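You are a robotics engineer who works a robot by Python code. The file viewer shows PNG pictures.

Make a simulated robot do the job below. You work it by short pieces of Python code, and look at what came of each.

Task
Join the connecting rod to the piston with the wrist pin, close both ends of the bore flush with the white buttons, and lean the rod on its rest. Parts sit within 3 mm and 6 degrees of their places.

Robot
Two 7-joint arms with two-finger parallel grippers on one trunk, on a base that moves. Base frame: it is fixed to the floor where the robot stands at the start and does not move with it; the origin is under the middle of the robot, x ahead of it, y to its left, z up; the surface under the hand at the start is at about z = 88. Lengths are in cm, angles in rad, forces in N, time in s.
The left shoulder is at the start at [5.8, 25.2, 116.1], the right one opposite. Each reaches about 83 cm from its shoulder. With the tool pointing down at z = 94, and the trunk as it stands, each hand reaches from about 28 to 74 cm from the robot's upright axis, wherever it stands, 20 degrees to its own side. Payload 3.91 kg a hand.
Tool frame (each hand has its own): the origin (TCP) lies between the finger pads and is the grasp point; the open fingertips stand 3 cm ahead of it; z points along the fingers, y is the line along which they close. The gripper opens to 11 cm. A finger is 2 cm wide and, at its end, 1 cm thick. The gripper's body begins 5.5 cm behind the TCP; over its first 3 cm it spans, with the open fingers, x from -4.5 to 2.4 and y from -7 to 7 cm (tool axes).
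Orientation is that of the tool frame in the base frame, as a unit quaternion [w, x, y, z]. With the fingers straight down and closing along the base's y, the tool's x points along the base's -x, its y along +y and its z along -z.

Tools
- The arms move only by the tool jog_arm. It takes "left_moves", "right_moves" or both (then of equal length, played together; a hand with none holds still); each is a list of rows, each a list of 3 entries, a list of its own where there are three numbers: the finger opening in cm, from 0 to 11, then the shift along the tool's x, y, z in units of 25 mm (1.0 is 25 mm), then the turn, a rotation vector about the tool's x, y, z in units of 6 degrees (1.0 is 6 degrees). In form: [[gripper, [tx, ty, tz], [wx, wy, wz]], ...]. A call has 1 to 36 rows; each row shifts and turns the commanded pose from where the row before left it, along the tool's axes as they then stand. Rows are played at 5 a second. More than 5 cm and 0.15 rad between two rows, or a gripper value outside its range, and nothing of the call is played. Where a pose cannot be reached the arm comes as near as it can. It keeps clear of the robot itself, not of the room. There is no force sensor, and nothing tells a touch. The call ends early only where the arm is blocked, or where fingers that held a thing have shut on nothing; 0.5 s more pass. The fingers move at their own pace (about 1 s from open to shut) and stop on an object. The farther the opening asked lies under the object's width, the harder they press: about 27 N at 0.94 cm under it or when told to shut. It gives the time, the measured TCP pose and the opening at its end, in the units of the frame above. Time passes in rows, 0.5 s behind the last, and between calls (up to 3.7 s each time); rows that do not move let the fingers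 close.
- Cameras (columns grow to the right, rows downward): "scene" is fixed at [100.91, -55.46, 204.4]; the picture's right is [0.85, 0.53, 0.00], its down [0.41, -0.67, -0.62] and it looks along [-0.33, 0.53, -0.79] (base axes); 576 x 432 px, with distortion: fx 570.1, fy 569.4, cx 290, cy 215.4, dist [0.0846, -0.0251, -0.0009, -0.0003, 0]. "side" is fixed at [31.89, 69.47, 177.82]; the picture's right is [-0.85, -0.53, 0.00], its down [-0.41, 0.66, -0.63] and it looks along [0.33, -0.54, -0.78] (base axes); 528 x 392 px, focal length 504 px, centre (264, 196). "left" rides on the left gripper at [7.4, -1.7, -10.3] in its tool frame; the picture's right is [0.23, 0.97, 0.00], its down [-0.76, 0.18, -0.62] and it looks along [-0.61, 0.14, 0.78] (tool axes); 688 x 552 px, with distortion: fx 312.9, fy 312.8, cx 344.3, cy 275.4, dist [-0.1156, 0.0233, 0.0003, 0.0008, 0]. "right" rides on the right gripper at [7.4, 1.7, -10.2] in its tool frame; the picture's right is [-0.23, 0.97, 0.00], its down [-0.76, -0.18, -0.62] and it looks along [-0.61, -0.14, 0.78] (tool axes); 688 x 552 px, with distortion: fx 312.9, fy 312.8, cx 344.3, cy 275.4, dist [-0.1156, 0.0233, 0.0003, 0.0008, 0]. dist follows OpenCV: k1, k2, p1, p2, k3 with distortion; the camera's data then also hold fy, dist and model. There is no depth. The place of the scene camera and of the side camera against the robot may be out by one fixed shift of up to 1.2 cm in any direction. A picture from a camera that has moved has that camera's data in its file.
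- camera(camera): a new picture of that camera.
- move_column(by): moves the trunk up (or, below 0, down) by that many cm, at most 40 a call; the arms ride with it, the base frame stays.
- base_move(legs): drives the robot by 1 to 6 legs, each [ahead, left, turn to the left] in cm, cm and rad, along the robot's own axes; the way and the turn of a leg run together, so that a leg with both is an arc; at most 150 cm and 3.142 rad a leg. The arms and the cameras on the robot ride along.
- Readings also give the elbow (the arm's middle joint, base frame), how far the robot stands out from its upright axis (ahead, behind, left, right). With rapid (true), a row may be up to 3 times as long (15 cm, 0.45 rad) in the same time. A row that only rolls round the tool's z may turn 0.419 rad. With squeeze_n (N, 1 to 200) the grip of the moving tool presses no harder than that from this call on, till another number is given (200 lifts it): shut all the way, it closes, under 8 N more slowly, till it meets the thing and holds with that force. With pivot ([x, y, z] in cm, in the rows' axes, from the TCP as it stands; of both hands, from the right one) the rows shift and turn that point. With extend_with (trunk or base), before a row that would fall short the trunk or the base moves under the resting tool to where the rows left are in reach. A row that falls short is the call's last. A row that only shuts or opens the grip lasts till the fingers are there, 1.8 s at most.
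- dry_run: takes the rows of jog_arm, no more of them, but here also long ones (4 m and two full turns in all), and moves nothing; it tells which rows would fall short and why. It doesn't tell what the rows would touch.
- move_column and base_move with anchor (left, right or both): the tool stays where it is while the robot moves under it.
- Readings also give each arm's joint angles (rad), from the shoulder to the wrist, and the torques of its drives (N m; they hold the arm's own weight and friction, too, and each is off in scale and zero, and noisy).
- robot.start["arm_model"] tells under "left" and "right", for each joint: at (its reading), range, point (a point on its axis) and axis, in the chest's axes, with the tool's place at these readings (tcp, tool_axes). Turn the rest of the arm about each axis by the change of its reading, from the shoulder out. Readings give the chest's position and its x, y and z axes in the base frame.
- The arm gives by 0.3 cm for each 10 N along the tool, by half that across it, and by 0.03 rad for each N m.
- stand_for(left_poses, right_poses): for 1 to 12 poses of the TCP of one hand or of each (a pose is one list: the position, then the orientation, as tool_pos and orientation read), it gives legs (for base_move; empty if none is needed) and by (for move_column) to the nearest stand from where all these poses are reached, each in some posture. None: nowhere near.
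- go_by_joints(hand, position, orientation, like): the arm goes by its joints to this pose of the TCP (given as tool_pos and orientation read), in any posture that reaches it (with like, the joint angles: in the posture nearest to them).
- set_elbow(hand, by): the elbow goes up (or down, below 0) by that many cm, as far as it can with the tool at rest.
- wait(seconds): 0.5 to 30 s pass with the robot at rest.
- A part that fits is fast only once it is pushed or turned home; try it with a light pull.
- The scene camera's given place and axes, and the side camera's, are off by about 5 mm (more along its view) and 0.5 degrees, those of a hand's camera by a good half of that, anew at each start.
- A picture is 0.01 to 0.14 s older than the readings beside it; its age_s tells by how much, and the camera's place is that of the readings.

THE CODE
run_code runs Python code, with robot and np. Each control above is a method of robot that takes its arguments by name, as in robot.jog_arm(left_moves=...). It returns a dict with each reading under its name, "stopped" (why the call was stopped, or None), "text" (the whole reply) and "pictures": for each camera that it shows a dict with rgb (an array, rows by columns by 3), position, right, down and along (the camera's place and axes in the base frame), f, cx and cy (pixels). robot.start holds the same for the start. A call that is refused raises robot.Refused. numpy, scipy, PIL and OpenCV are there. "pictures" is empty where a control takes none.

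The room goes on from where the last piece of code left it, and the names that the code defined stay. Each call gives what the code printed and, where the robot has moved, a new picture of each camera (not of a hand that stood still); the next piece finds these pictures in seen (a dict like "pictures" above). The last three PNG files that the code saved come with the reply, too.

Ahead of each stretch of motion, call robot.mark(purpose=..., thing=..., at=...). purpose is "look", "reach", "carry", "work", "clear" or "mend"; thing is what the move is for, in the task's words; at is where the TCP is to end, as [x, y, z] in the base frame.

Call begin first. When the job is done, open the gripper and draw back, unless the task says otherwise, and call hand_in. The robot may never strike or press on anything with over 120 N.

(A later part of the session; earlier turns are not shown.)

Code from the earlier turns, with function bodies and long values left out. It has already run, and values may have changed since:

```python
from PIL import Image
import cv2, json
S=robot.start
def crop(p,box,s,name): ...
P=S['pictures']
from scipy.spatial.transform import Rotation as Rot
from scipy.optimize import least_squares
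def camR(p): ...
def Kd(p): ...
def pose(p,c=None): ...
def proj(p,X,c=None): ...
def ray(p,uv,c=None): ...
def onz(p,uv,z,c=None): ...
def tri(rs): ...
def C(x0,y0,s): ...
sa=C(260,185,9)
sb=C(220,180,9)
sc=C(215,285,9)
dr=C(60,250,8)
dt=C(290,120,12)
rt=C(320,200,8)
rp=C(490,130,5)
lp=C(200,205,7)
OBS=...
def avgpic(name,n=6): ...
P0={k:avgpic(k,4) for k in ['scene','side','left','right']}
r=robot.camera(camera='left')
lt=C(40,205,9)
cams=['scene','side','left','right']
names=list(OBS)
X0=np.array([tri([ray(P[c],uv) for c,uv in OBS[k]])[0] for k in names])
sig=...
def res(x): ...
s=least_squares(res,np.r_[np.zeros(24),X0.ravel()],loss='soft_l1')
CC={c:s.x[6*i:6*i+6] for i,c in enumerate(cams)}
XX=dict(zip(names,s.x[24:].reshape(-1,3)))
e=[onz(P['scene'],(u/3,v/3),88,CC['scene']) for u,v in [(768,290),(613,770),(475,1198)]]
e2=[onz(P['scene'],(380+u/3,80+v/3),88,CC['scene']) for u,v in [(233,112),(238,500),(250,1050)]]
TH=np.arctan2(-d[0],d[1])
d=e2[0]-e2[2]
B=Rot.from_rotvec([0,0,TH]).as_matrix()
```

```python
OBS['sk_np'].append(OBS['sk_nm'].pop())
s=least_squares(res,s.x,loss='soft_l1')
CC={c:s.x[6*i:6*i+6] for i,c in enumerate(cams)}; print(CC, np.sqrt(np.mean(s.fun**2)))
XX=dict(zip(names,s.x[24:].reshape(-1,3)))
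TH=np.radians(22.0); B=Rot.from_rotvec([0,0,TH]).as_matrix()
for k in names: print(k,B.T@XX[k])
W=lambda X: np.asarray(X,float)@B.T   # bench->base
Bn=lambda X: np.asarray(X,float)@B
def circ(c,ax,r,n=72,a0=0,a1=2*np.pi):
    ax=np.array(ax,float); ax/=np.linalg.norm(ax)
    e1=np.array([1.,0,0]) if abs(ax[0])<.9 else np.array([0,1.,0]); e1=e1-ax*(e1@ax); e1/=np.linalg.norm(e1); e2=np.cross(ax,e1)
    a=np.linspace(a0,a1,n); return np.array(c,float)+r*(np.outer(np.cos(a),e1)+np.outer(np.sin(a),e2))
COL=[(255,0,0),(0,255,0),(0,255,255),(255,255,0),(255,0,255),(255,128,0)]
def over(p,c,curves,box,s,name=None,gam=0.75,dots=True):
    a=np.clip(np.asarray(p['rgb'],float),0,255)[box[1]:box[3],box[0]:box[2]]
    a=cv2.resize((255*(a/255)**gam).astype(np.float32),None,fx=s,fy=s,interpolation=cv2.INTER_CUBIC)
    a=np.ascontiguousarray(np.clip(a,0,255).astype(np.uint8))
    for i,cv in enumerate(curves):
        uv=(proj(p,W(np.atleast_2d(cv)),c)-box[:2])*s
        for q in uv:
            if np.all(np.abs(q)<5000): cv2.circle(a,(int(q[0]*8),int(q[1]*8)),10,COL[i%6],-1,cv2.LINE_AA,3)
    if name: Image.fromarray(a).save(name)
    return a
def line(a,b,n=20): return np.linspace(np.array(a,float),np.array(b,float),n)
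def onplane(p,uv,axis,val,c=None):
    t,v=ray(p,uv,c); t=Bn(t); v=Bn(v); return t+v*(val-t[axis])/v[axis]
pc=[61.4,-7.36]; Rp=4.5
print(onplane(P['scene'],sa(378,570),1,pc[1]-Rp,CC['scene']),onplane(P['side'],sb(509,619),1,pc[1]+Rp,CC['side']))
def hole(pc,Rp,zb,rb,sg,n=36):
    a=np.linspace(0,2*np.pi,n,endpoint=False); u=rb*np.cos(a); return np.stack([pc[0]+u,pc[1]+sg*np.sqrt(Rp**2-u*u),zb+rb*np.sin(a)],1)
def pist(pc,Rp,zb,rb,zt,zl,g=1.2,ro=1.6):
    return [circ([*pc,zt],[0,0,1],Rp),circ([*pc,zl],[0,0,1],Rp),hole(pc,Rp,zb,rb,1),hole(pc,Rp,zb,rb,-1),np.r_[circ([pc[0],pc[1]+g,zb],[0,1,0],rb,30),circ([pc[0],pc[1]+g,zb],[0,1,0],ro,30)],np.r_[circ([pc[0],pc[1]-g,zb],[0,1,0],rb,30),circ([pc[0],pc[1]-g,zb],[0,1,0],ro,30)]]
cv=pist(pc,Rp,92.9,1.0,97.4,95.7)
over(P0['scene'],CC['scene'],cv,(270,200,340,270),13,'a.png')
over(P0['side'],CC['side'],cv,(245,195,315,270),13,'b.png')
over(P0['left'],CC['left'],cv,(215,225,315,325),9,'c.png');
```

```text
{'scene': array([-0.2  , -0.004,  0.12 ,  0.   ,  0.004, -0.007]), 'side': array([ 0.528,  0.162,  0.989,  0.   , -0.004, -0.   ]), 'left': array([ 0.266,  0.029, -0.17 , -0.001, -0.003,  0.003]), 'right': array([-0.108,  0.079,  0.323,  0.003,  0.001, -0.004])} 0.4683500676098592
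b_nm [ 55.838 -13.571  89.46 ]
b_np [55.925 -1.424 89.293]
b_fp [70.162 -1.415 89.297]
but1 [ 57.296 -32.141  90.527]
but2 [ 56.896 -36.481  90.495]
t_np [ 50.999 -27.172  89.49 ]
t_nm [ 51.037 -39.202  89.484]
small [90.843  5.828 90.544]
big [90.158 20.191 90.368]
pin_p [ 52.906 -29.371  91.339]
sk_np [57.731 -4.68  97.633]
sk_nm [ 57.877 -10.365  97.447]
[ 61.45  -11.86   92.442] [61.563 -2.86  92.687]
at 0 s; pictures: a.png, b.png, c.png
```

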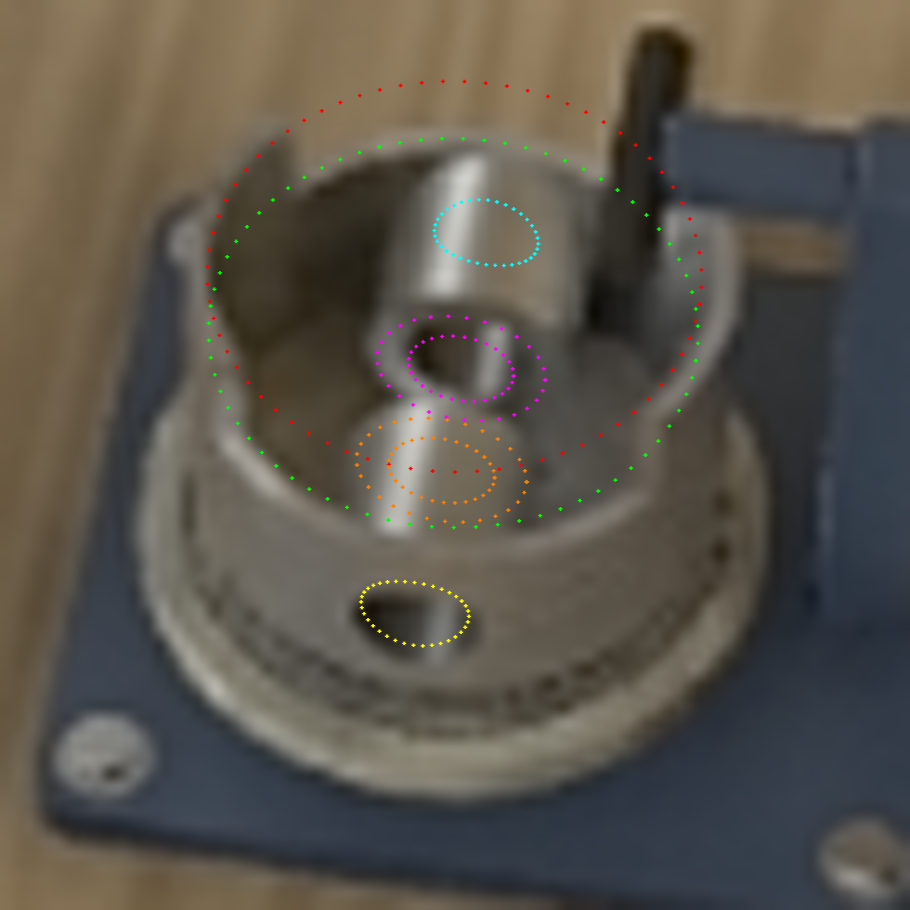

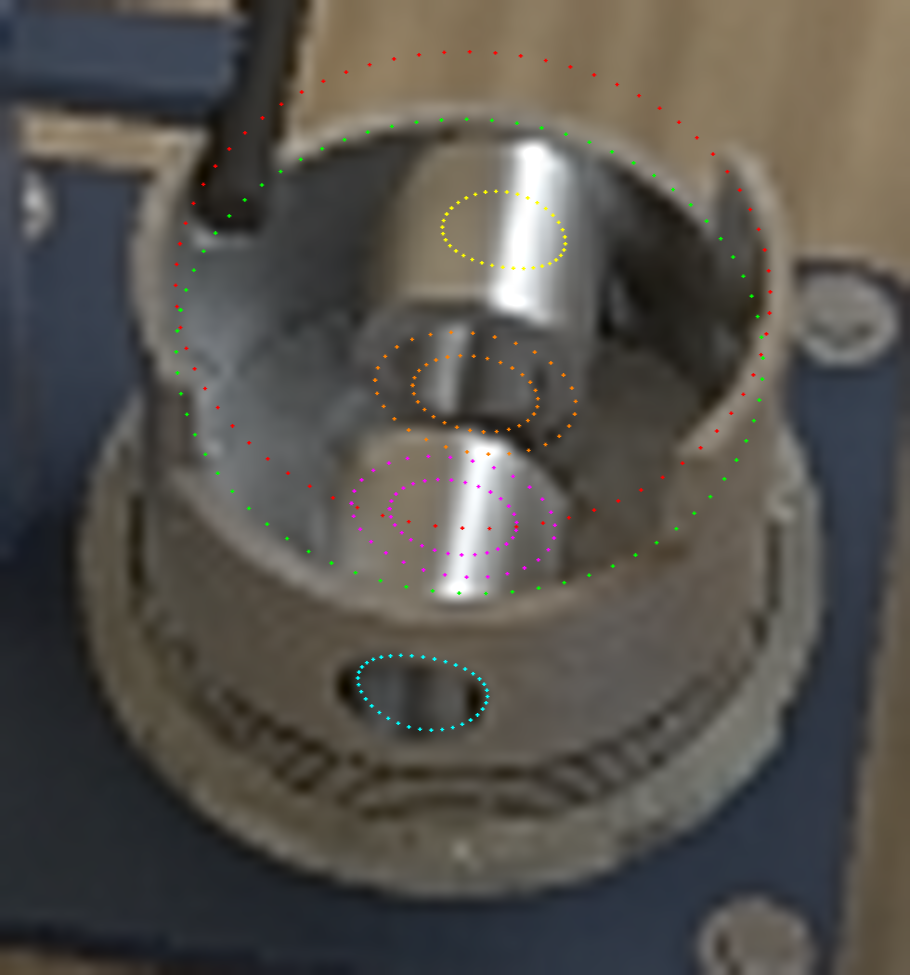

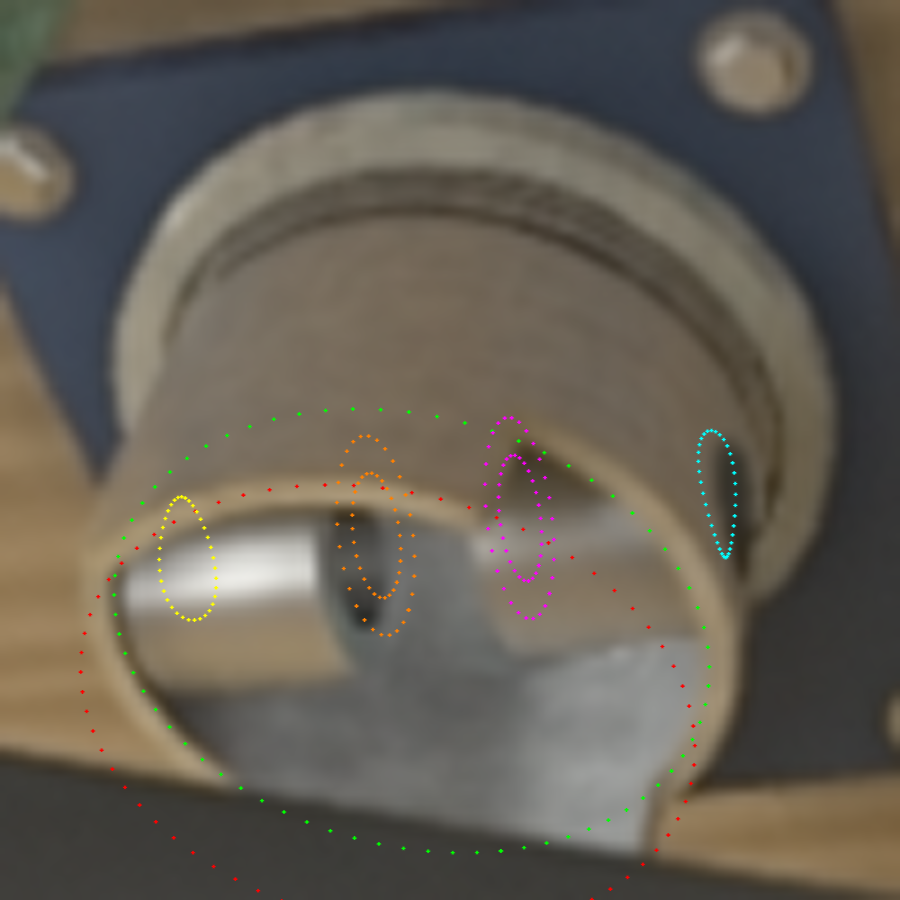

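```python
PAR={}; PRI={}
def addp(k,v,sd=None):
    PAR[k]=np.atleast_1d(np.array(v,float)).copy()
    if sd is not None: PRI[k]=(PAR[k].copy(),np.ones_like(PAR[k])*sd)
    else: PRI.pop(k,None)
for c in cams: addp('c_'+c,np.zeros(6),np.array(sig[c])); PAR['c_'+c]=CC[c].copy()
PICS={c+'0':(P0[c],['c_'+c]) for c in cams}
def cor(pk,q=None):
    q=q or PAR; return sum(q[k] for k in PICS[pk][1])
OB=[] # (tag,pic,fun,pts,sigma,kind)
EXTRA=[]
def d2curve(uv,pts):
    a=uv[:-1]; d=uv[1:]-a; L=(d*d).sum(1)+1e-12
    w=pts[:,None]-a[None]; t=np.clip((w*d).sum(2)/L,0,1); e=w-t[...,None]*d; D=(e*e).sum(2); j=D.argmin(1); i=np.arange(len(pts))
    return (d[j,0]*w[i,j,1]-d[j,1]*w[i,j,0])/np.sqrt(L[j])
def obres(o,q):
    tag,pk,fn,pts,sg,kind=o
    uv=proj(PICS[pk][0],W(fn(q)),cor(pk,q))
    return ((uv-pts).ravel() if kind=='p' else d2curve(uv,pts))
def solve(keys=None,obs=None,verbose=True):
    global SD
    keys=keys or list(PAR); obs=obs if obs is not None else OB
    idx=np.cumsum([0]+[len(PAR[k]) for k in keys])
    def un(x):
        q=dict(PAR); q.update({k:x[idx[i]:idx[i+1]] for i,k in enumerate(keys)}); return q
    def f(x):
        q=un(x); r=[obres(o,q)/o[4] for o in obs]+[(q[k]-PRI[k][0])/PRI[k][1] for k in keys if k in PRI]+[np.atleast_1d(e(q)) for e in EXTRA]
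        return np.concatenate(r)
    s=least_squares(f,np.concatenate([PAR[k] for k in keys]),loss='soft_l1',f_scale=1.5,x_scale='jac',max_nfev=40)
    PAR.update({k:np.array(v) for k,v in un(s.x).items()})
    sd=np.sqrt(np.diag(np.linalg.pinv(s.jac.T@s.jac,rcond=1e-14))); SD={k:sd[idx[i]:idx[i+1]] for i,k in enumerate(keys)}
    if verbose:
        print('rms',np.sqrt(np.mean(s.fun**2)))
        for k in (keys if verbose is True else verbose): print(k,PAR[k],'+-',SD[k])
def obp(tag,pk,fn,uv,sg=0.35): OB.append((tag,pk,fn,np.array(uv,float),sg,'p'))
def obc(tag,pk,fn,cf,pts,sg=0.5): OB.append((tag,pk,fn,np.array([cf(*p) for p in pts],float),sg,'c'))
for k in names:
    addp(k,Bn(XX[k]))
    for c,uv in OBS[k]: obp(k,c+'0',(lambda q,k=k:q[k]),uv)
EXTRA+= [lambda q:(q['b_nm'][2]-q['b_np'][2])/.04,lambda q:(q['b_fp'][2]-q['b_np'][2])/.04,lambda q:(q['t_nm'][2]-q['t_np'][2])/.04,lambda q:(q['but1'][2]-q['but2'][2])/.01,lambda q:(q['small'][2]-q['big'][2])/.1]
addp('pc',[61.5,-7.4]); addp('Rp',4.95); addp('zb',92.9); addp('rb',1.13); addp('zt',97.5); addp('zl',95.7); addp('g',1.3); addp('ro',1.85); addp('yaw',0,.1); addp('Rn',5.9); addp('zn',89.0); addp('Ri',4.55)
def PF(q,X):
    a=q['yaw'][0]; c,s_=np.cos(a),np.sin(a); X=np.asarray(X,float)
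    return X@np.array([[c,s_,0],[-s_,c,0],[0,0,1]])+[q['pc'][0],q['pc'][1],0]
def f_hole(sg):
    def f(q):
        h=hole([0,0],q['Rp'][0],q['zb'][0],q['rb'][0],sg,48); return PF(q,np.r_[h,h[:1]])
    return f
f_ring=lambda z,r: (lambda q: PF(q,circ([0,0,q[z][0]],[0,0,1],q[r][0],145)))
f_boss=lambda sg,r: (lambda q: PF(q,circ([0,sg*q['g'][0],q['zb'][0]],[0,1,0],q[r][0],49)))
A_=C(270,200,13);B_=C(245,195,13);C_=C(215,225,9)
obc('hole-','scene0',f_hole(-1),A_,[(353,608),(375,590),(420,592),(462,608),(480,635),(462,656),(420,657),(375,640)])
obc('hole+','side0',f_hole(1),B_,[(337,686),(360,662),(410,658),(465,675),(487,705),(465,728),(415,731),(362,716)])
obc('low','scene0',f_ring('zl','Rp'),A_,[(310,168),(380,141),(450,134),(530,144),(600,174),(230,452),(285,510),(400,552),(480,556),(570,540),(640,505)])
obc('low','side0',f_ring('zl','Rp'),B_,[(300,145),(380,112),(470,102),(560,114),(640,147),(700,193),(200,522),(300,592),(400,622),(480,624),(580,603)])
obc('low','left0',f_ring('zl','Rp'),C_,[(545,432),(620,468),(690,535),(730,610),(740,680),(722,755),(100,640),(135,710),(190,770)])
obc('top','scene0',f_ring('zt','Rp'),A_,[(240,140),(205,190),(188,250),(195,320),(733,230),(740,290),(722,360),(680,420)])
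obc('top','side0',f_ring('zt','Rp'),B_,[(750,165),(785,240),(793,310),(772,385),(725,445),(150,190),(131,260),(140,340)])
obc('top','left0',f_ring('zt','Rp'),C_,[(130,535),(200,503),(280,484),(360,482),(440,494)])
obc('bo+','scene0',f_boss(1,'ro'),A_,[(372,335),(410,300),(460,298),(520,315),(558,350)])
obc('bo-','scene0',f_boss(-1,'ro'),A_,[(352,440),(390,408),(440,402),(490,416),(530,455)])
obc('bo-','side0',f_boss(-1,'ro'),B_,[(365,335),(410,306),(470,302),(530,323),(575,355)])
obc('bo+','side0',f_boss(1,'ro'),B_,[(345,462),(390,434),(450,430),(510,448),(555,485),(571,525)])
obc('bi+','scene0',f_boss(1,'rb'),A_,[(401,350),(420,326),(460,320),(420,383)])
obc('bo-','left0',f_boss(-1,'ro'),C_,[(316,530),(320,580),(334,630),(352,668)])
obc('bo+','left0',f_boss(1,'ro'),C_,[(472,550),(481,595),(500,640)])
solve()
def pcurves(q=None):
    q=q or PAR
    return [f_ring('zt','Rp')(q)[::2],f_ring('zl','Rp')(q)[::2],f_hole(1)(q),f_hole(-1)(q),np.r_[f_boss(1,'rb')(q),f_boss(1,'ro')(q)],np.r_[f_boss(-1,'rb')(q),f_boss(-1,'ro')(q)]]
def ov(pk,curves,box,s,name=None,**k): return over(PICS[pk][0],cor(pk),curves,box,s,name,**k)
ov('scene0',pcurves(),(270,200,340,270),13,'a.png');ov('side0',pcurves(),(245,195,315,270),13,'b.png');ov('right0',pcurves(),(520,160,640,280),8,'c.png');
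```

```text
rms 0.6013566508916597
c_scene [-0.347  0.06   0.019 -0.001  0.003 -0.005] +- [0.523 0.542 0.702 0.004 0.004 0.004]
c_side [ 0.753 -0.152  0.982  0.003 -0.001 -0.002] +- [0.457 0.373 0.562 0.003 0.004 0.003]
c_left [ 0.283  0.02  -0.144  0.001 -0.003  0.003] +- [0.238 0.168 0.249 0.003 0.003 0.003]
c_right [-0.098  0.092  0.308  0.004 -0.001 -0.006] +- [0.185 0.176 0.265 0.004 0.003 0.003]
b_nm [ 55.938 -13.517  89.513] +- [0.269 0.22  0.366]
b_np [55.972 -1.387 89.485] +- [0.268 0.233 0.366]
b_fp [70.205 -1.378 89.478] +- [0.343 0.247 0.367]
but1 [ 57.394 -32.082  90.575] +- [0.283 0.255 0.365]
but2 [ 56.983 -36.412  90.575] +- [0.283 0.27  0.365]
t_np [ 51.094 -27.112  89.544] +- [0.256 0.236 0.367]
t_nm [ 51.131 -39.133  89.539] +- [0.266 0.28  0.368]
small [90.905  5.855 90.781] +- [0.455 0.295 0.407]
big [90.198 20.203 90.746] +- [0.459 0.344 0.412]
pin_p [ 52.998 -29.33   91.383] +- [0.273 0.323 0.416]
sk_np [57.785 -4.642 97.758] +- [0.269 0.219 0.324]
sk_nm [ 57.93  -10.33   97.582] +- [0.274 0.214 0.329]
pc [61.615 -7.389] +- [0.287 0.22 ]
Rp [4.958] +- [0.036]
zb [93.494] +- [0.352]
rb [1.137] +- [0.037]
zt [97.755] +- [0.325]
zl [95.571] +- [0.338]
g [1.239] +- [0.025]
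ro [1.841] +- [0.048]
yaw [0.01] +- [0.01]
Rn [54.055] +- [0.]
zn [100.955] +- [0.]
Ri [-117.988] +- [0.]
at 0 s; pictures: a.png, b.png, c.png
```

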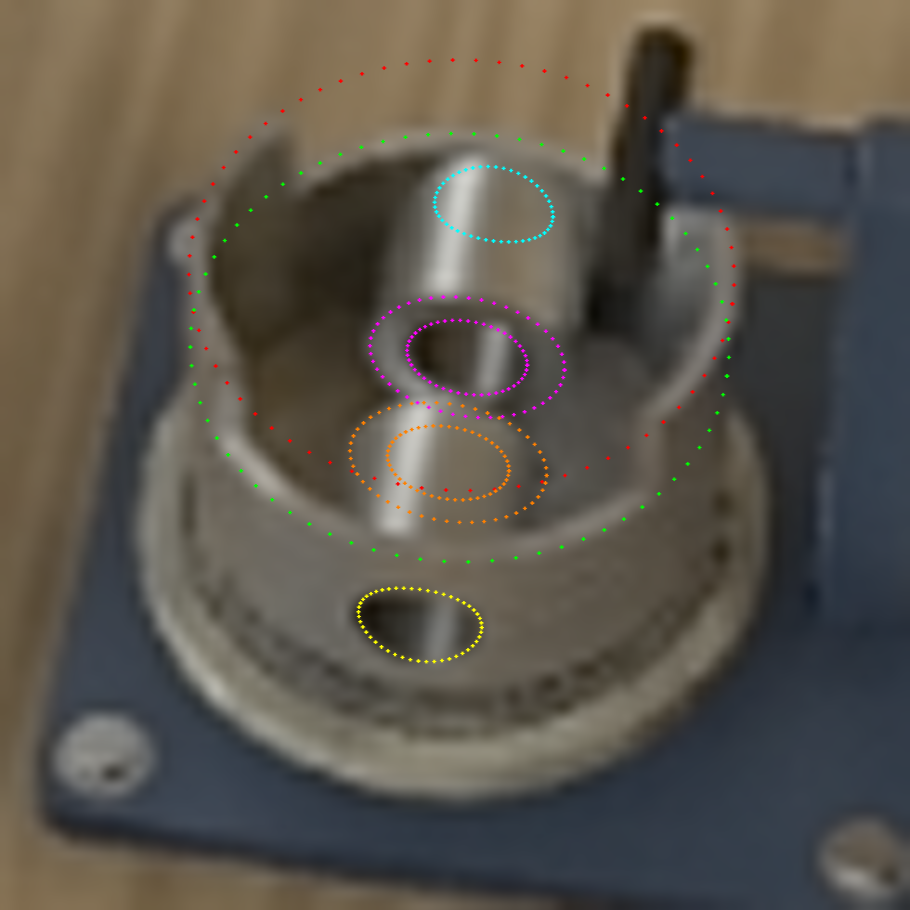

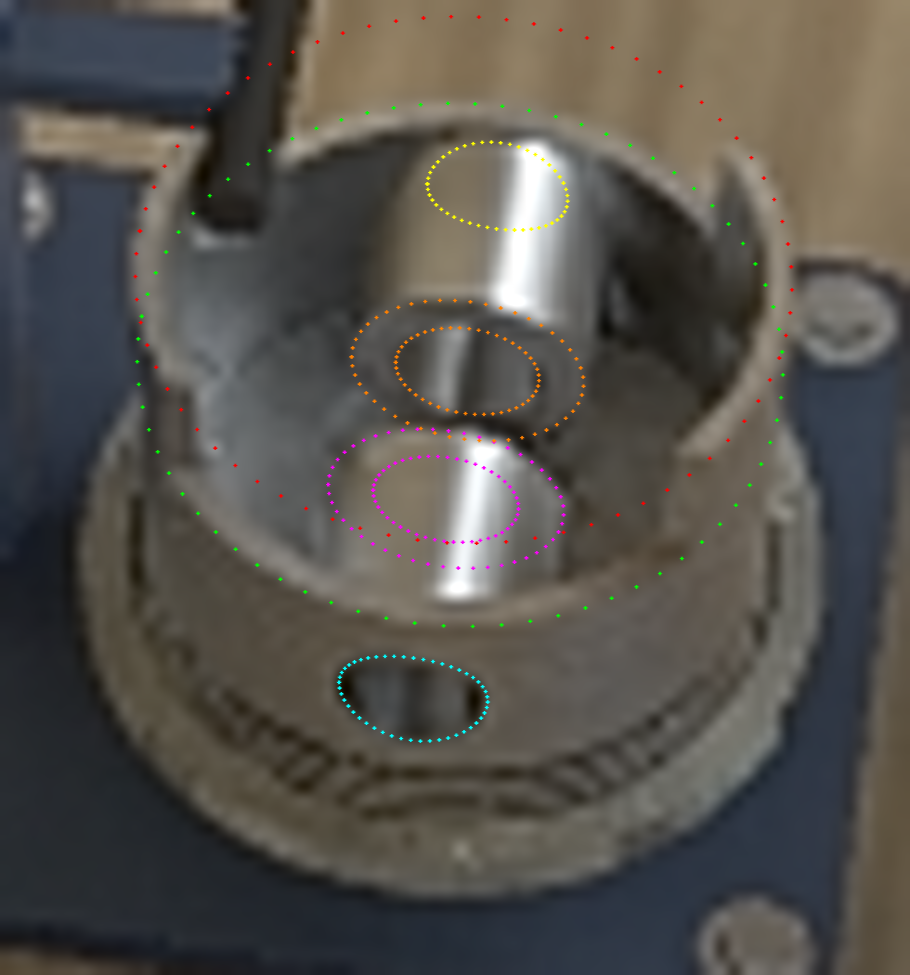

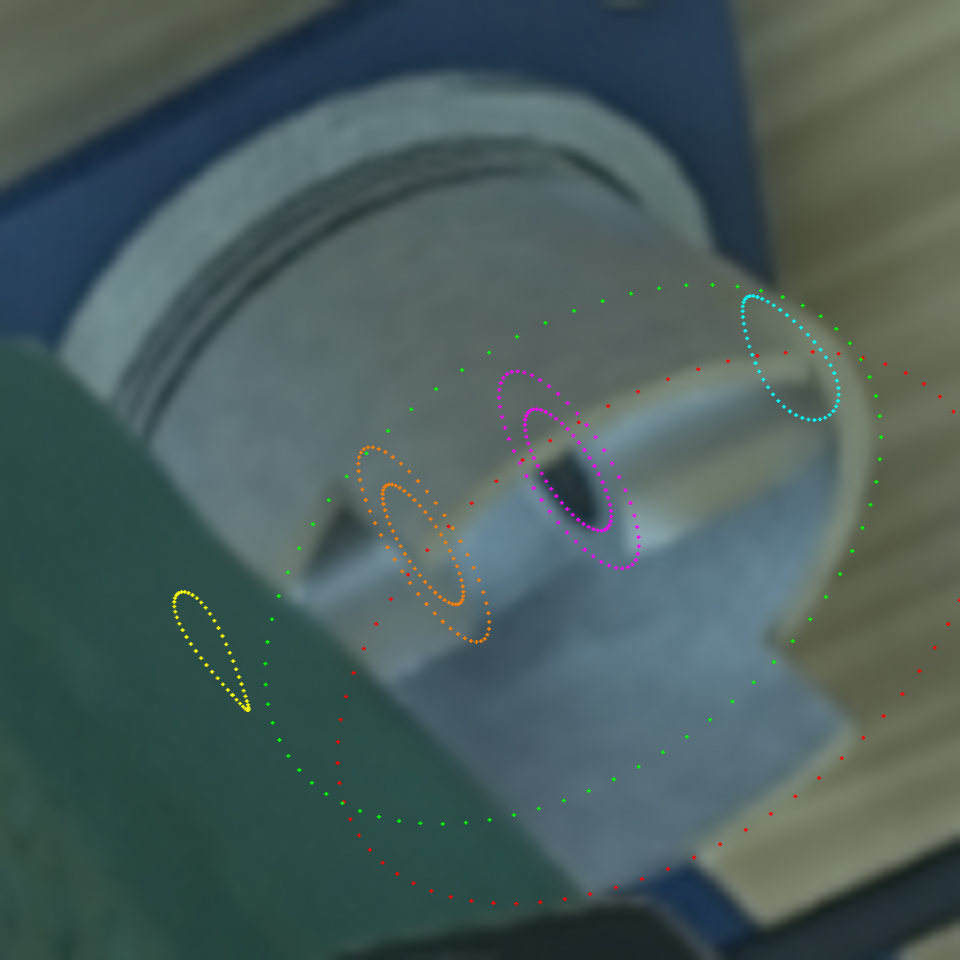

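```python
for k in ['Rn','zn','Ri']: PAR.pop(k)
def T(*o): 
    X,e=tri([ray(PICS[pk][0],uv,cor(pk)) for pk,uv in o]); return Bn(X),e
def OP(pk,uv,axis,val): return onplane(PICS[pk][0],uv,axis,val,cor(pk))
print('pin minus end',OP('scene0',sc(262,500),2,PAR['pin_p'][2]), OP('right0',rt(318,598),2,PAR['pin_p'][2]),OP('right0',rt(665,410),2,PAR['pin_p'][2]))
print('rest ends',T(('scene0',sa(547,168)),('side0',sb(385,283)),('right0',rp(775,690))),T(('scene0',sa(520,355)),('side0',sb(422,100))))
print('post top',T(('scene0',sa(725,245)),('side0',sb(185,143))))
zr=PAR['small'][2]
print('rod small top L,R',OP('side0',dr(438,168),2,zr),OP('side0',dr(570,158),2,zr))
print('rod big ring L,R',OP('side0',dr(158,730),2,zr),OP('side0',dr(475,710),2,zr),OP('side0',dr(280,870),2,zr),OP('side0',dr(350,568),2,zr))
print('lugs',OP('side0',dr(135,697),2,zr-.3),OP('side0',dr(500,742),2,zr-.3),OP('side0',dr(525,650),2,zr-.3),OP('side0',dr(480,818),2,zr-.3))
print('shank',OP('side0',dr(335,560),2,zr-.5),OP('side0',dr(422,572),2,zr-.5),OP('side0',dr(450,225),2,zr-.5),OP('side0',dr(537,232),2,zr-.5))
print('tray corners',T(('scene0',sc(597,188)),('side0',dt(148,660)),('right0',rt(948,465))),T(('scene0',sc(497,703)),('side0',dt(222,170)),('right0',rt(355,780))))
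b1,b2,pp=PAR['but1'],PAR['but2'],PAR['pin_p']
cv=[circ(b1,[0,0,1],1.1,30),circ(b2,[0,0,1],1.1,30),circ(b1-[0,0,1.2],[0,0,1],1.1,30),circ(b2-[0,0,1.2],[0,0,1],1.1,30),circ(pp,[0,1,0],1.1,30),circ(pp-[0,7.4,0],[0,1,0],1.1,30)]
a=ov('right0',cv,(345,235,425,305),12); b=ov('side0',cv,(295,125,350,175),16); c=ov('left0',cv,(55,230,125,285),14)
Image.fromarray(a).save('a.png');Image.fromarray(b).save('b.png');Image.fromarray(c).save('c.png')
```

```text
pin minus end [ 52.914 -36.827  91.383] [ 53.107 -36.918  91.383] [ 53.16  -29.617  91.383]
rest ends (array([ 64.758,  -4.957, 101.67 ]), [0.11, 0.01, 0.1]) (array([ 64.875, -10.496, 101.028]), [0.0, 0.0])
post top (array([ 69.534,  -7.296, 102.498]), [0.1, 0.1])
rod small top L,R [92.432  6.211 90.781] [89.321  5.403 90.781]
rod big ring L,R [93.565 21.029 90.781] [86.737 19.41  90.781] [89.682 23.614 90.781] [90.74  16.621 90.781]
lugs [94.515 20.272 90.481] [86.037 19.922 90.481] [86.217 17.745 90.481] [85.879 21.67  90.481]
shank [91.361 16.287 90.281] [89.272 16.238 90.281] [91.798  7.432 90.281] [89.631  7.266 90.281]
tray corners (array([ 59.021, -26.191,  89.273]), [0.09, 0.06, 0.11]) (array([ 59.152, -39.951,  89.201]), [0.02, 0.05, 0.06])
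at 0 s; pictures: a.png, b.png, c.png
```

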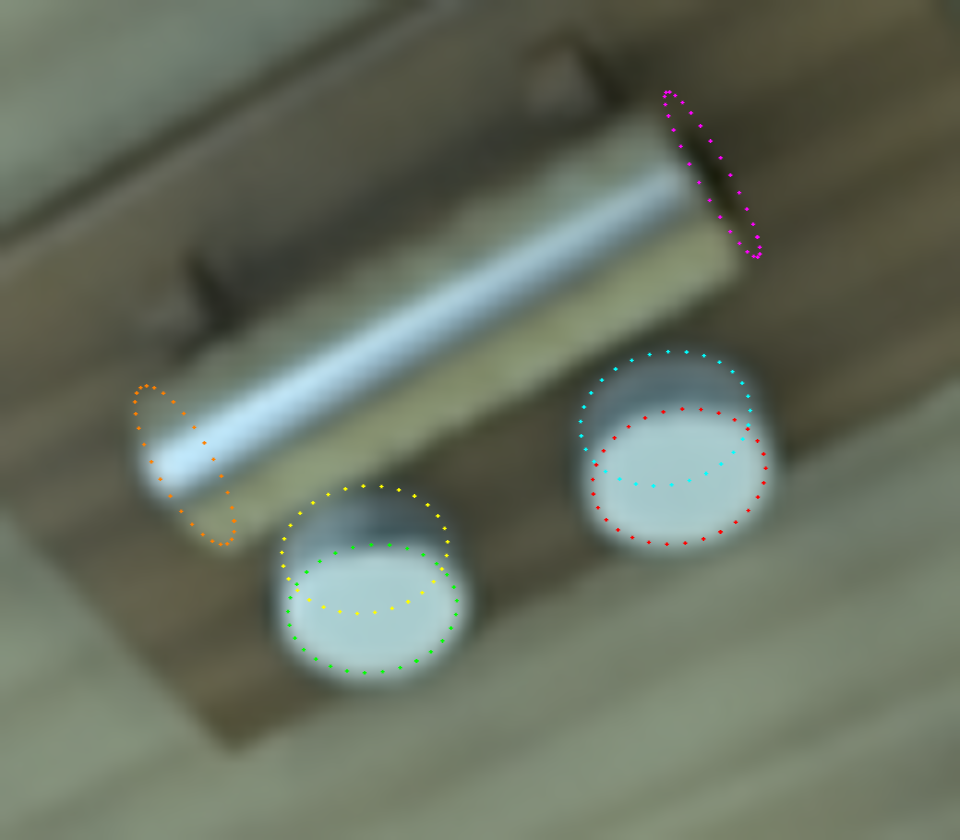

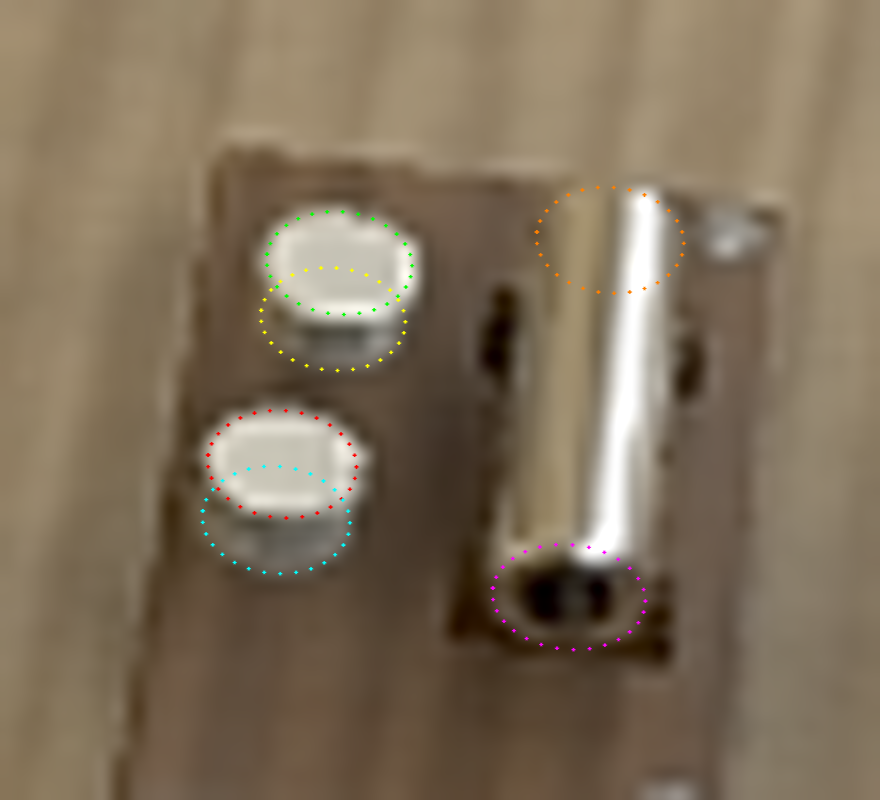

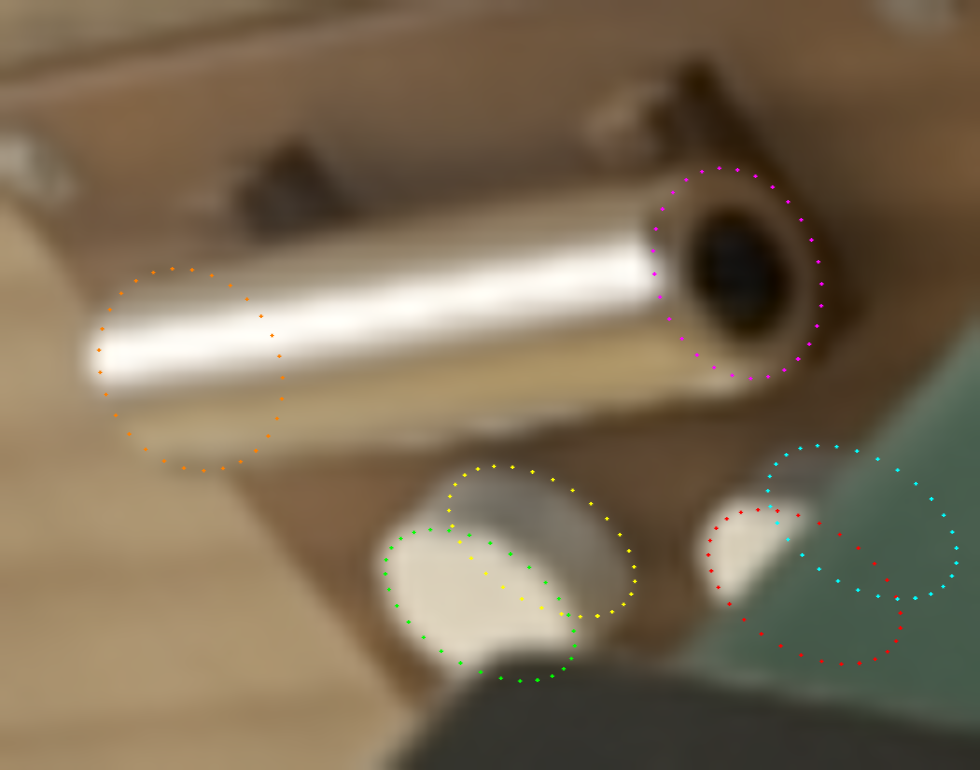

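```python
def q2R(q): return Rot.from_quat([q[1],q[2],q[3],q[0]]).as_matrix()
def R2q(R): q=Rot.from_matrix(R).as_quat(); return [float(q[3]),float(q[0]),float(q[1]),float(q[2])]
def tool(r,h): return Bn(r[h+'_tool_pos']), B.T@q2R(r[h+'_orientation'])   # in bench axes
def fing(r,h,w=None):
    p,R=tool(r,h); w=r[h+'_gripper_width'] if w is None else w; out=[]
    for sg in (1,-1):
        y=sg*w/2
        L=np.r_[line([1,y,-3],[1,y,3],13),line([1,y,3],[-1,y,3],9),line([-1,y,3],[-1,y,-3],13),line([1,y,3],[1,y+sg,3],5)]
        out.append(L@R.T+p)
    return out
ov('left0',fing(S,'left'),(90,170,250,320),6,'a.png')
ov('left0',fing(S,'left'),(410,220,570,370),6,'b.png')
a=ov('right0',fing(S,'right'),(130,215,270,360),5); b=ov('right0',fing(S,'right'),(450,160,600,305),5)
Image.fromarray(np.hstack([a,b])).save('c.png')
```

```text
at 0 s; pictures: a.png, b.png, c.png
```

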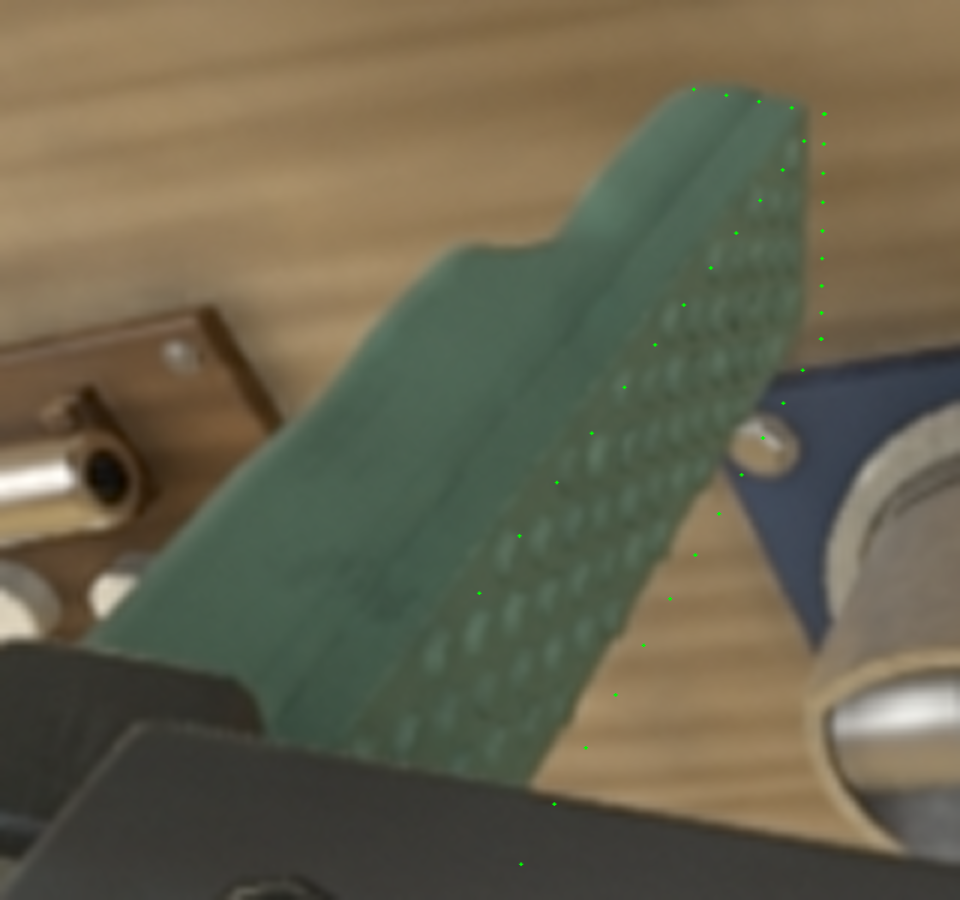

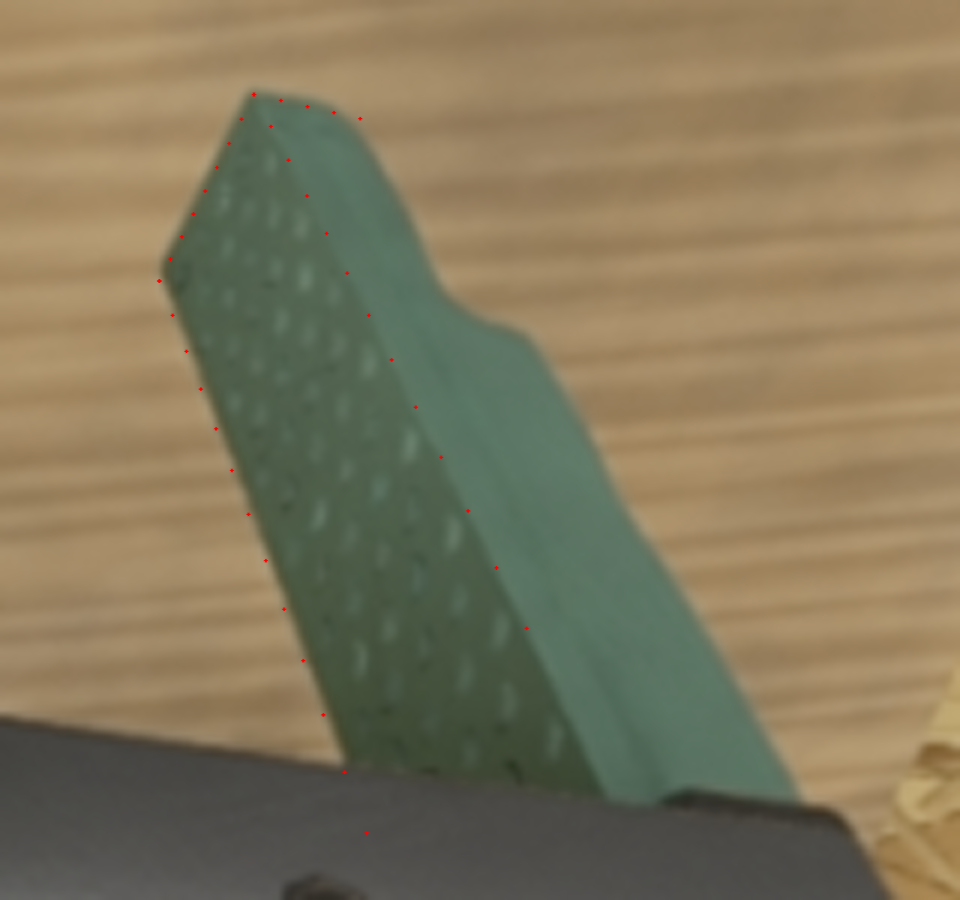

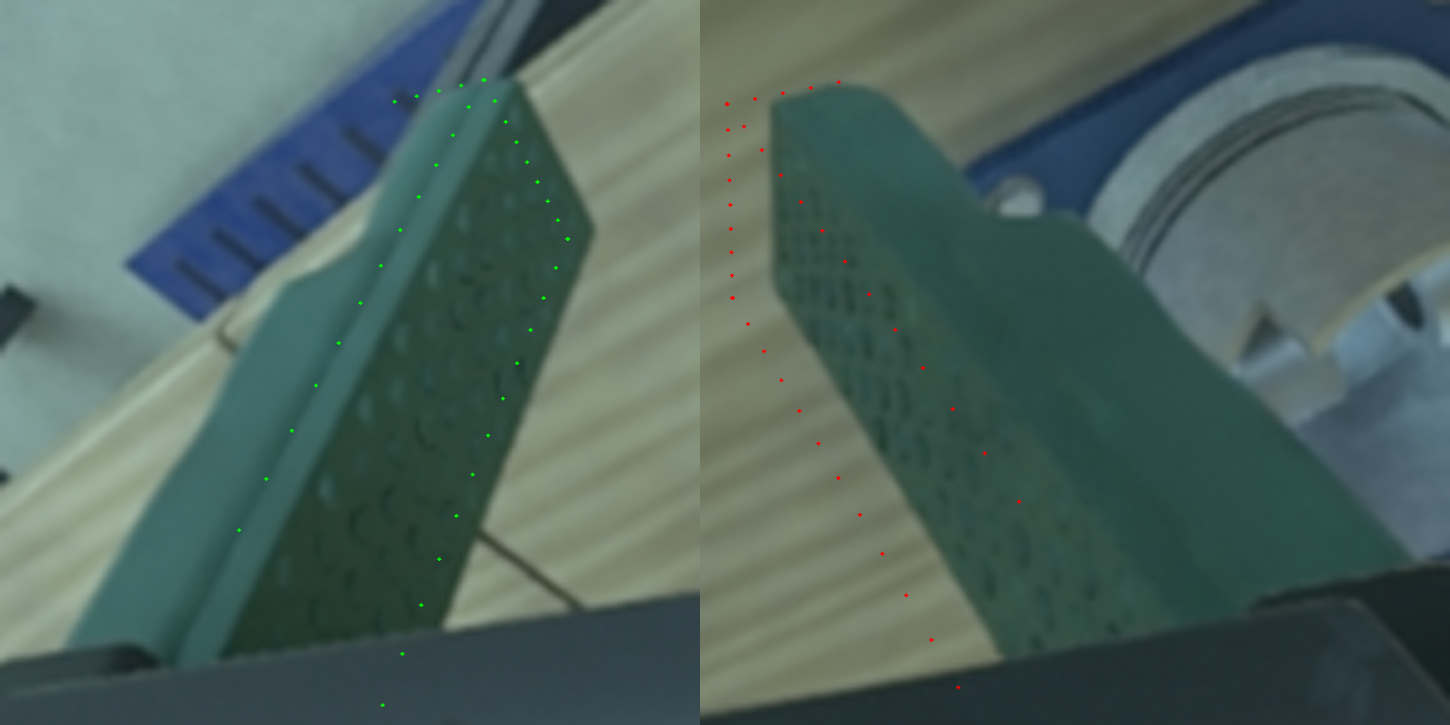

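```python
MNT={}
for h in ['left','right']:
    p,R=tool(S,h); Rc=camR(P[h])@B; t=Bn(P[h]['position'])
    MNT[h]=(R.T@(t-p), Rc@R); print(h,MNT[h][0],np.round(MNT[h][1],4).tolist())
crop(P0['left'],(110,300,270,365),8,'a.png');crop(P0['left'],(440,350,600,415),8,'b.png')
Image.fromarray(np.vstack([np.array(Image.open('a.png')),np.array(Image.open('b.png'))])*2).save('a.png')
crop(P0['right'],(100,340,260,405),8,'c.png');crop(P0['right'],(430,295,590,360),8,'b.png')
Image.fromarray(np.vstack([np.array(Image.open('c.png')),np.array(Image.open('b.png'))])*2).save('b.png')
import os; os.remove('c.png')
```

```text
left [  7.453  -1.875 -10.181] [[0.2235, 0.9747, -0.002], [-0.7645, 0.174, -0.6207], [-0.6047, 0.1402, 0.784]]
right [  7.448   1.98  -10.34 ] [[-0.2262, 0.9741, -0.0012], [-0.762, -0.1777, -0.6227], [-0.6068, -0.1399, 0.7825]]
at 0 s; pictures: a.png, b.png
```

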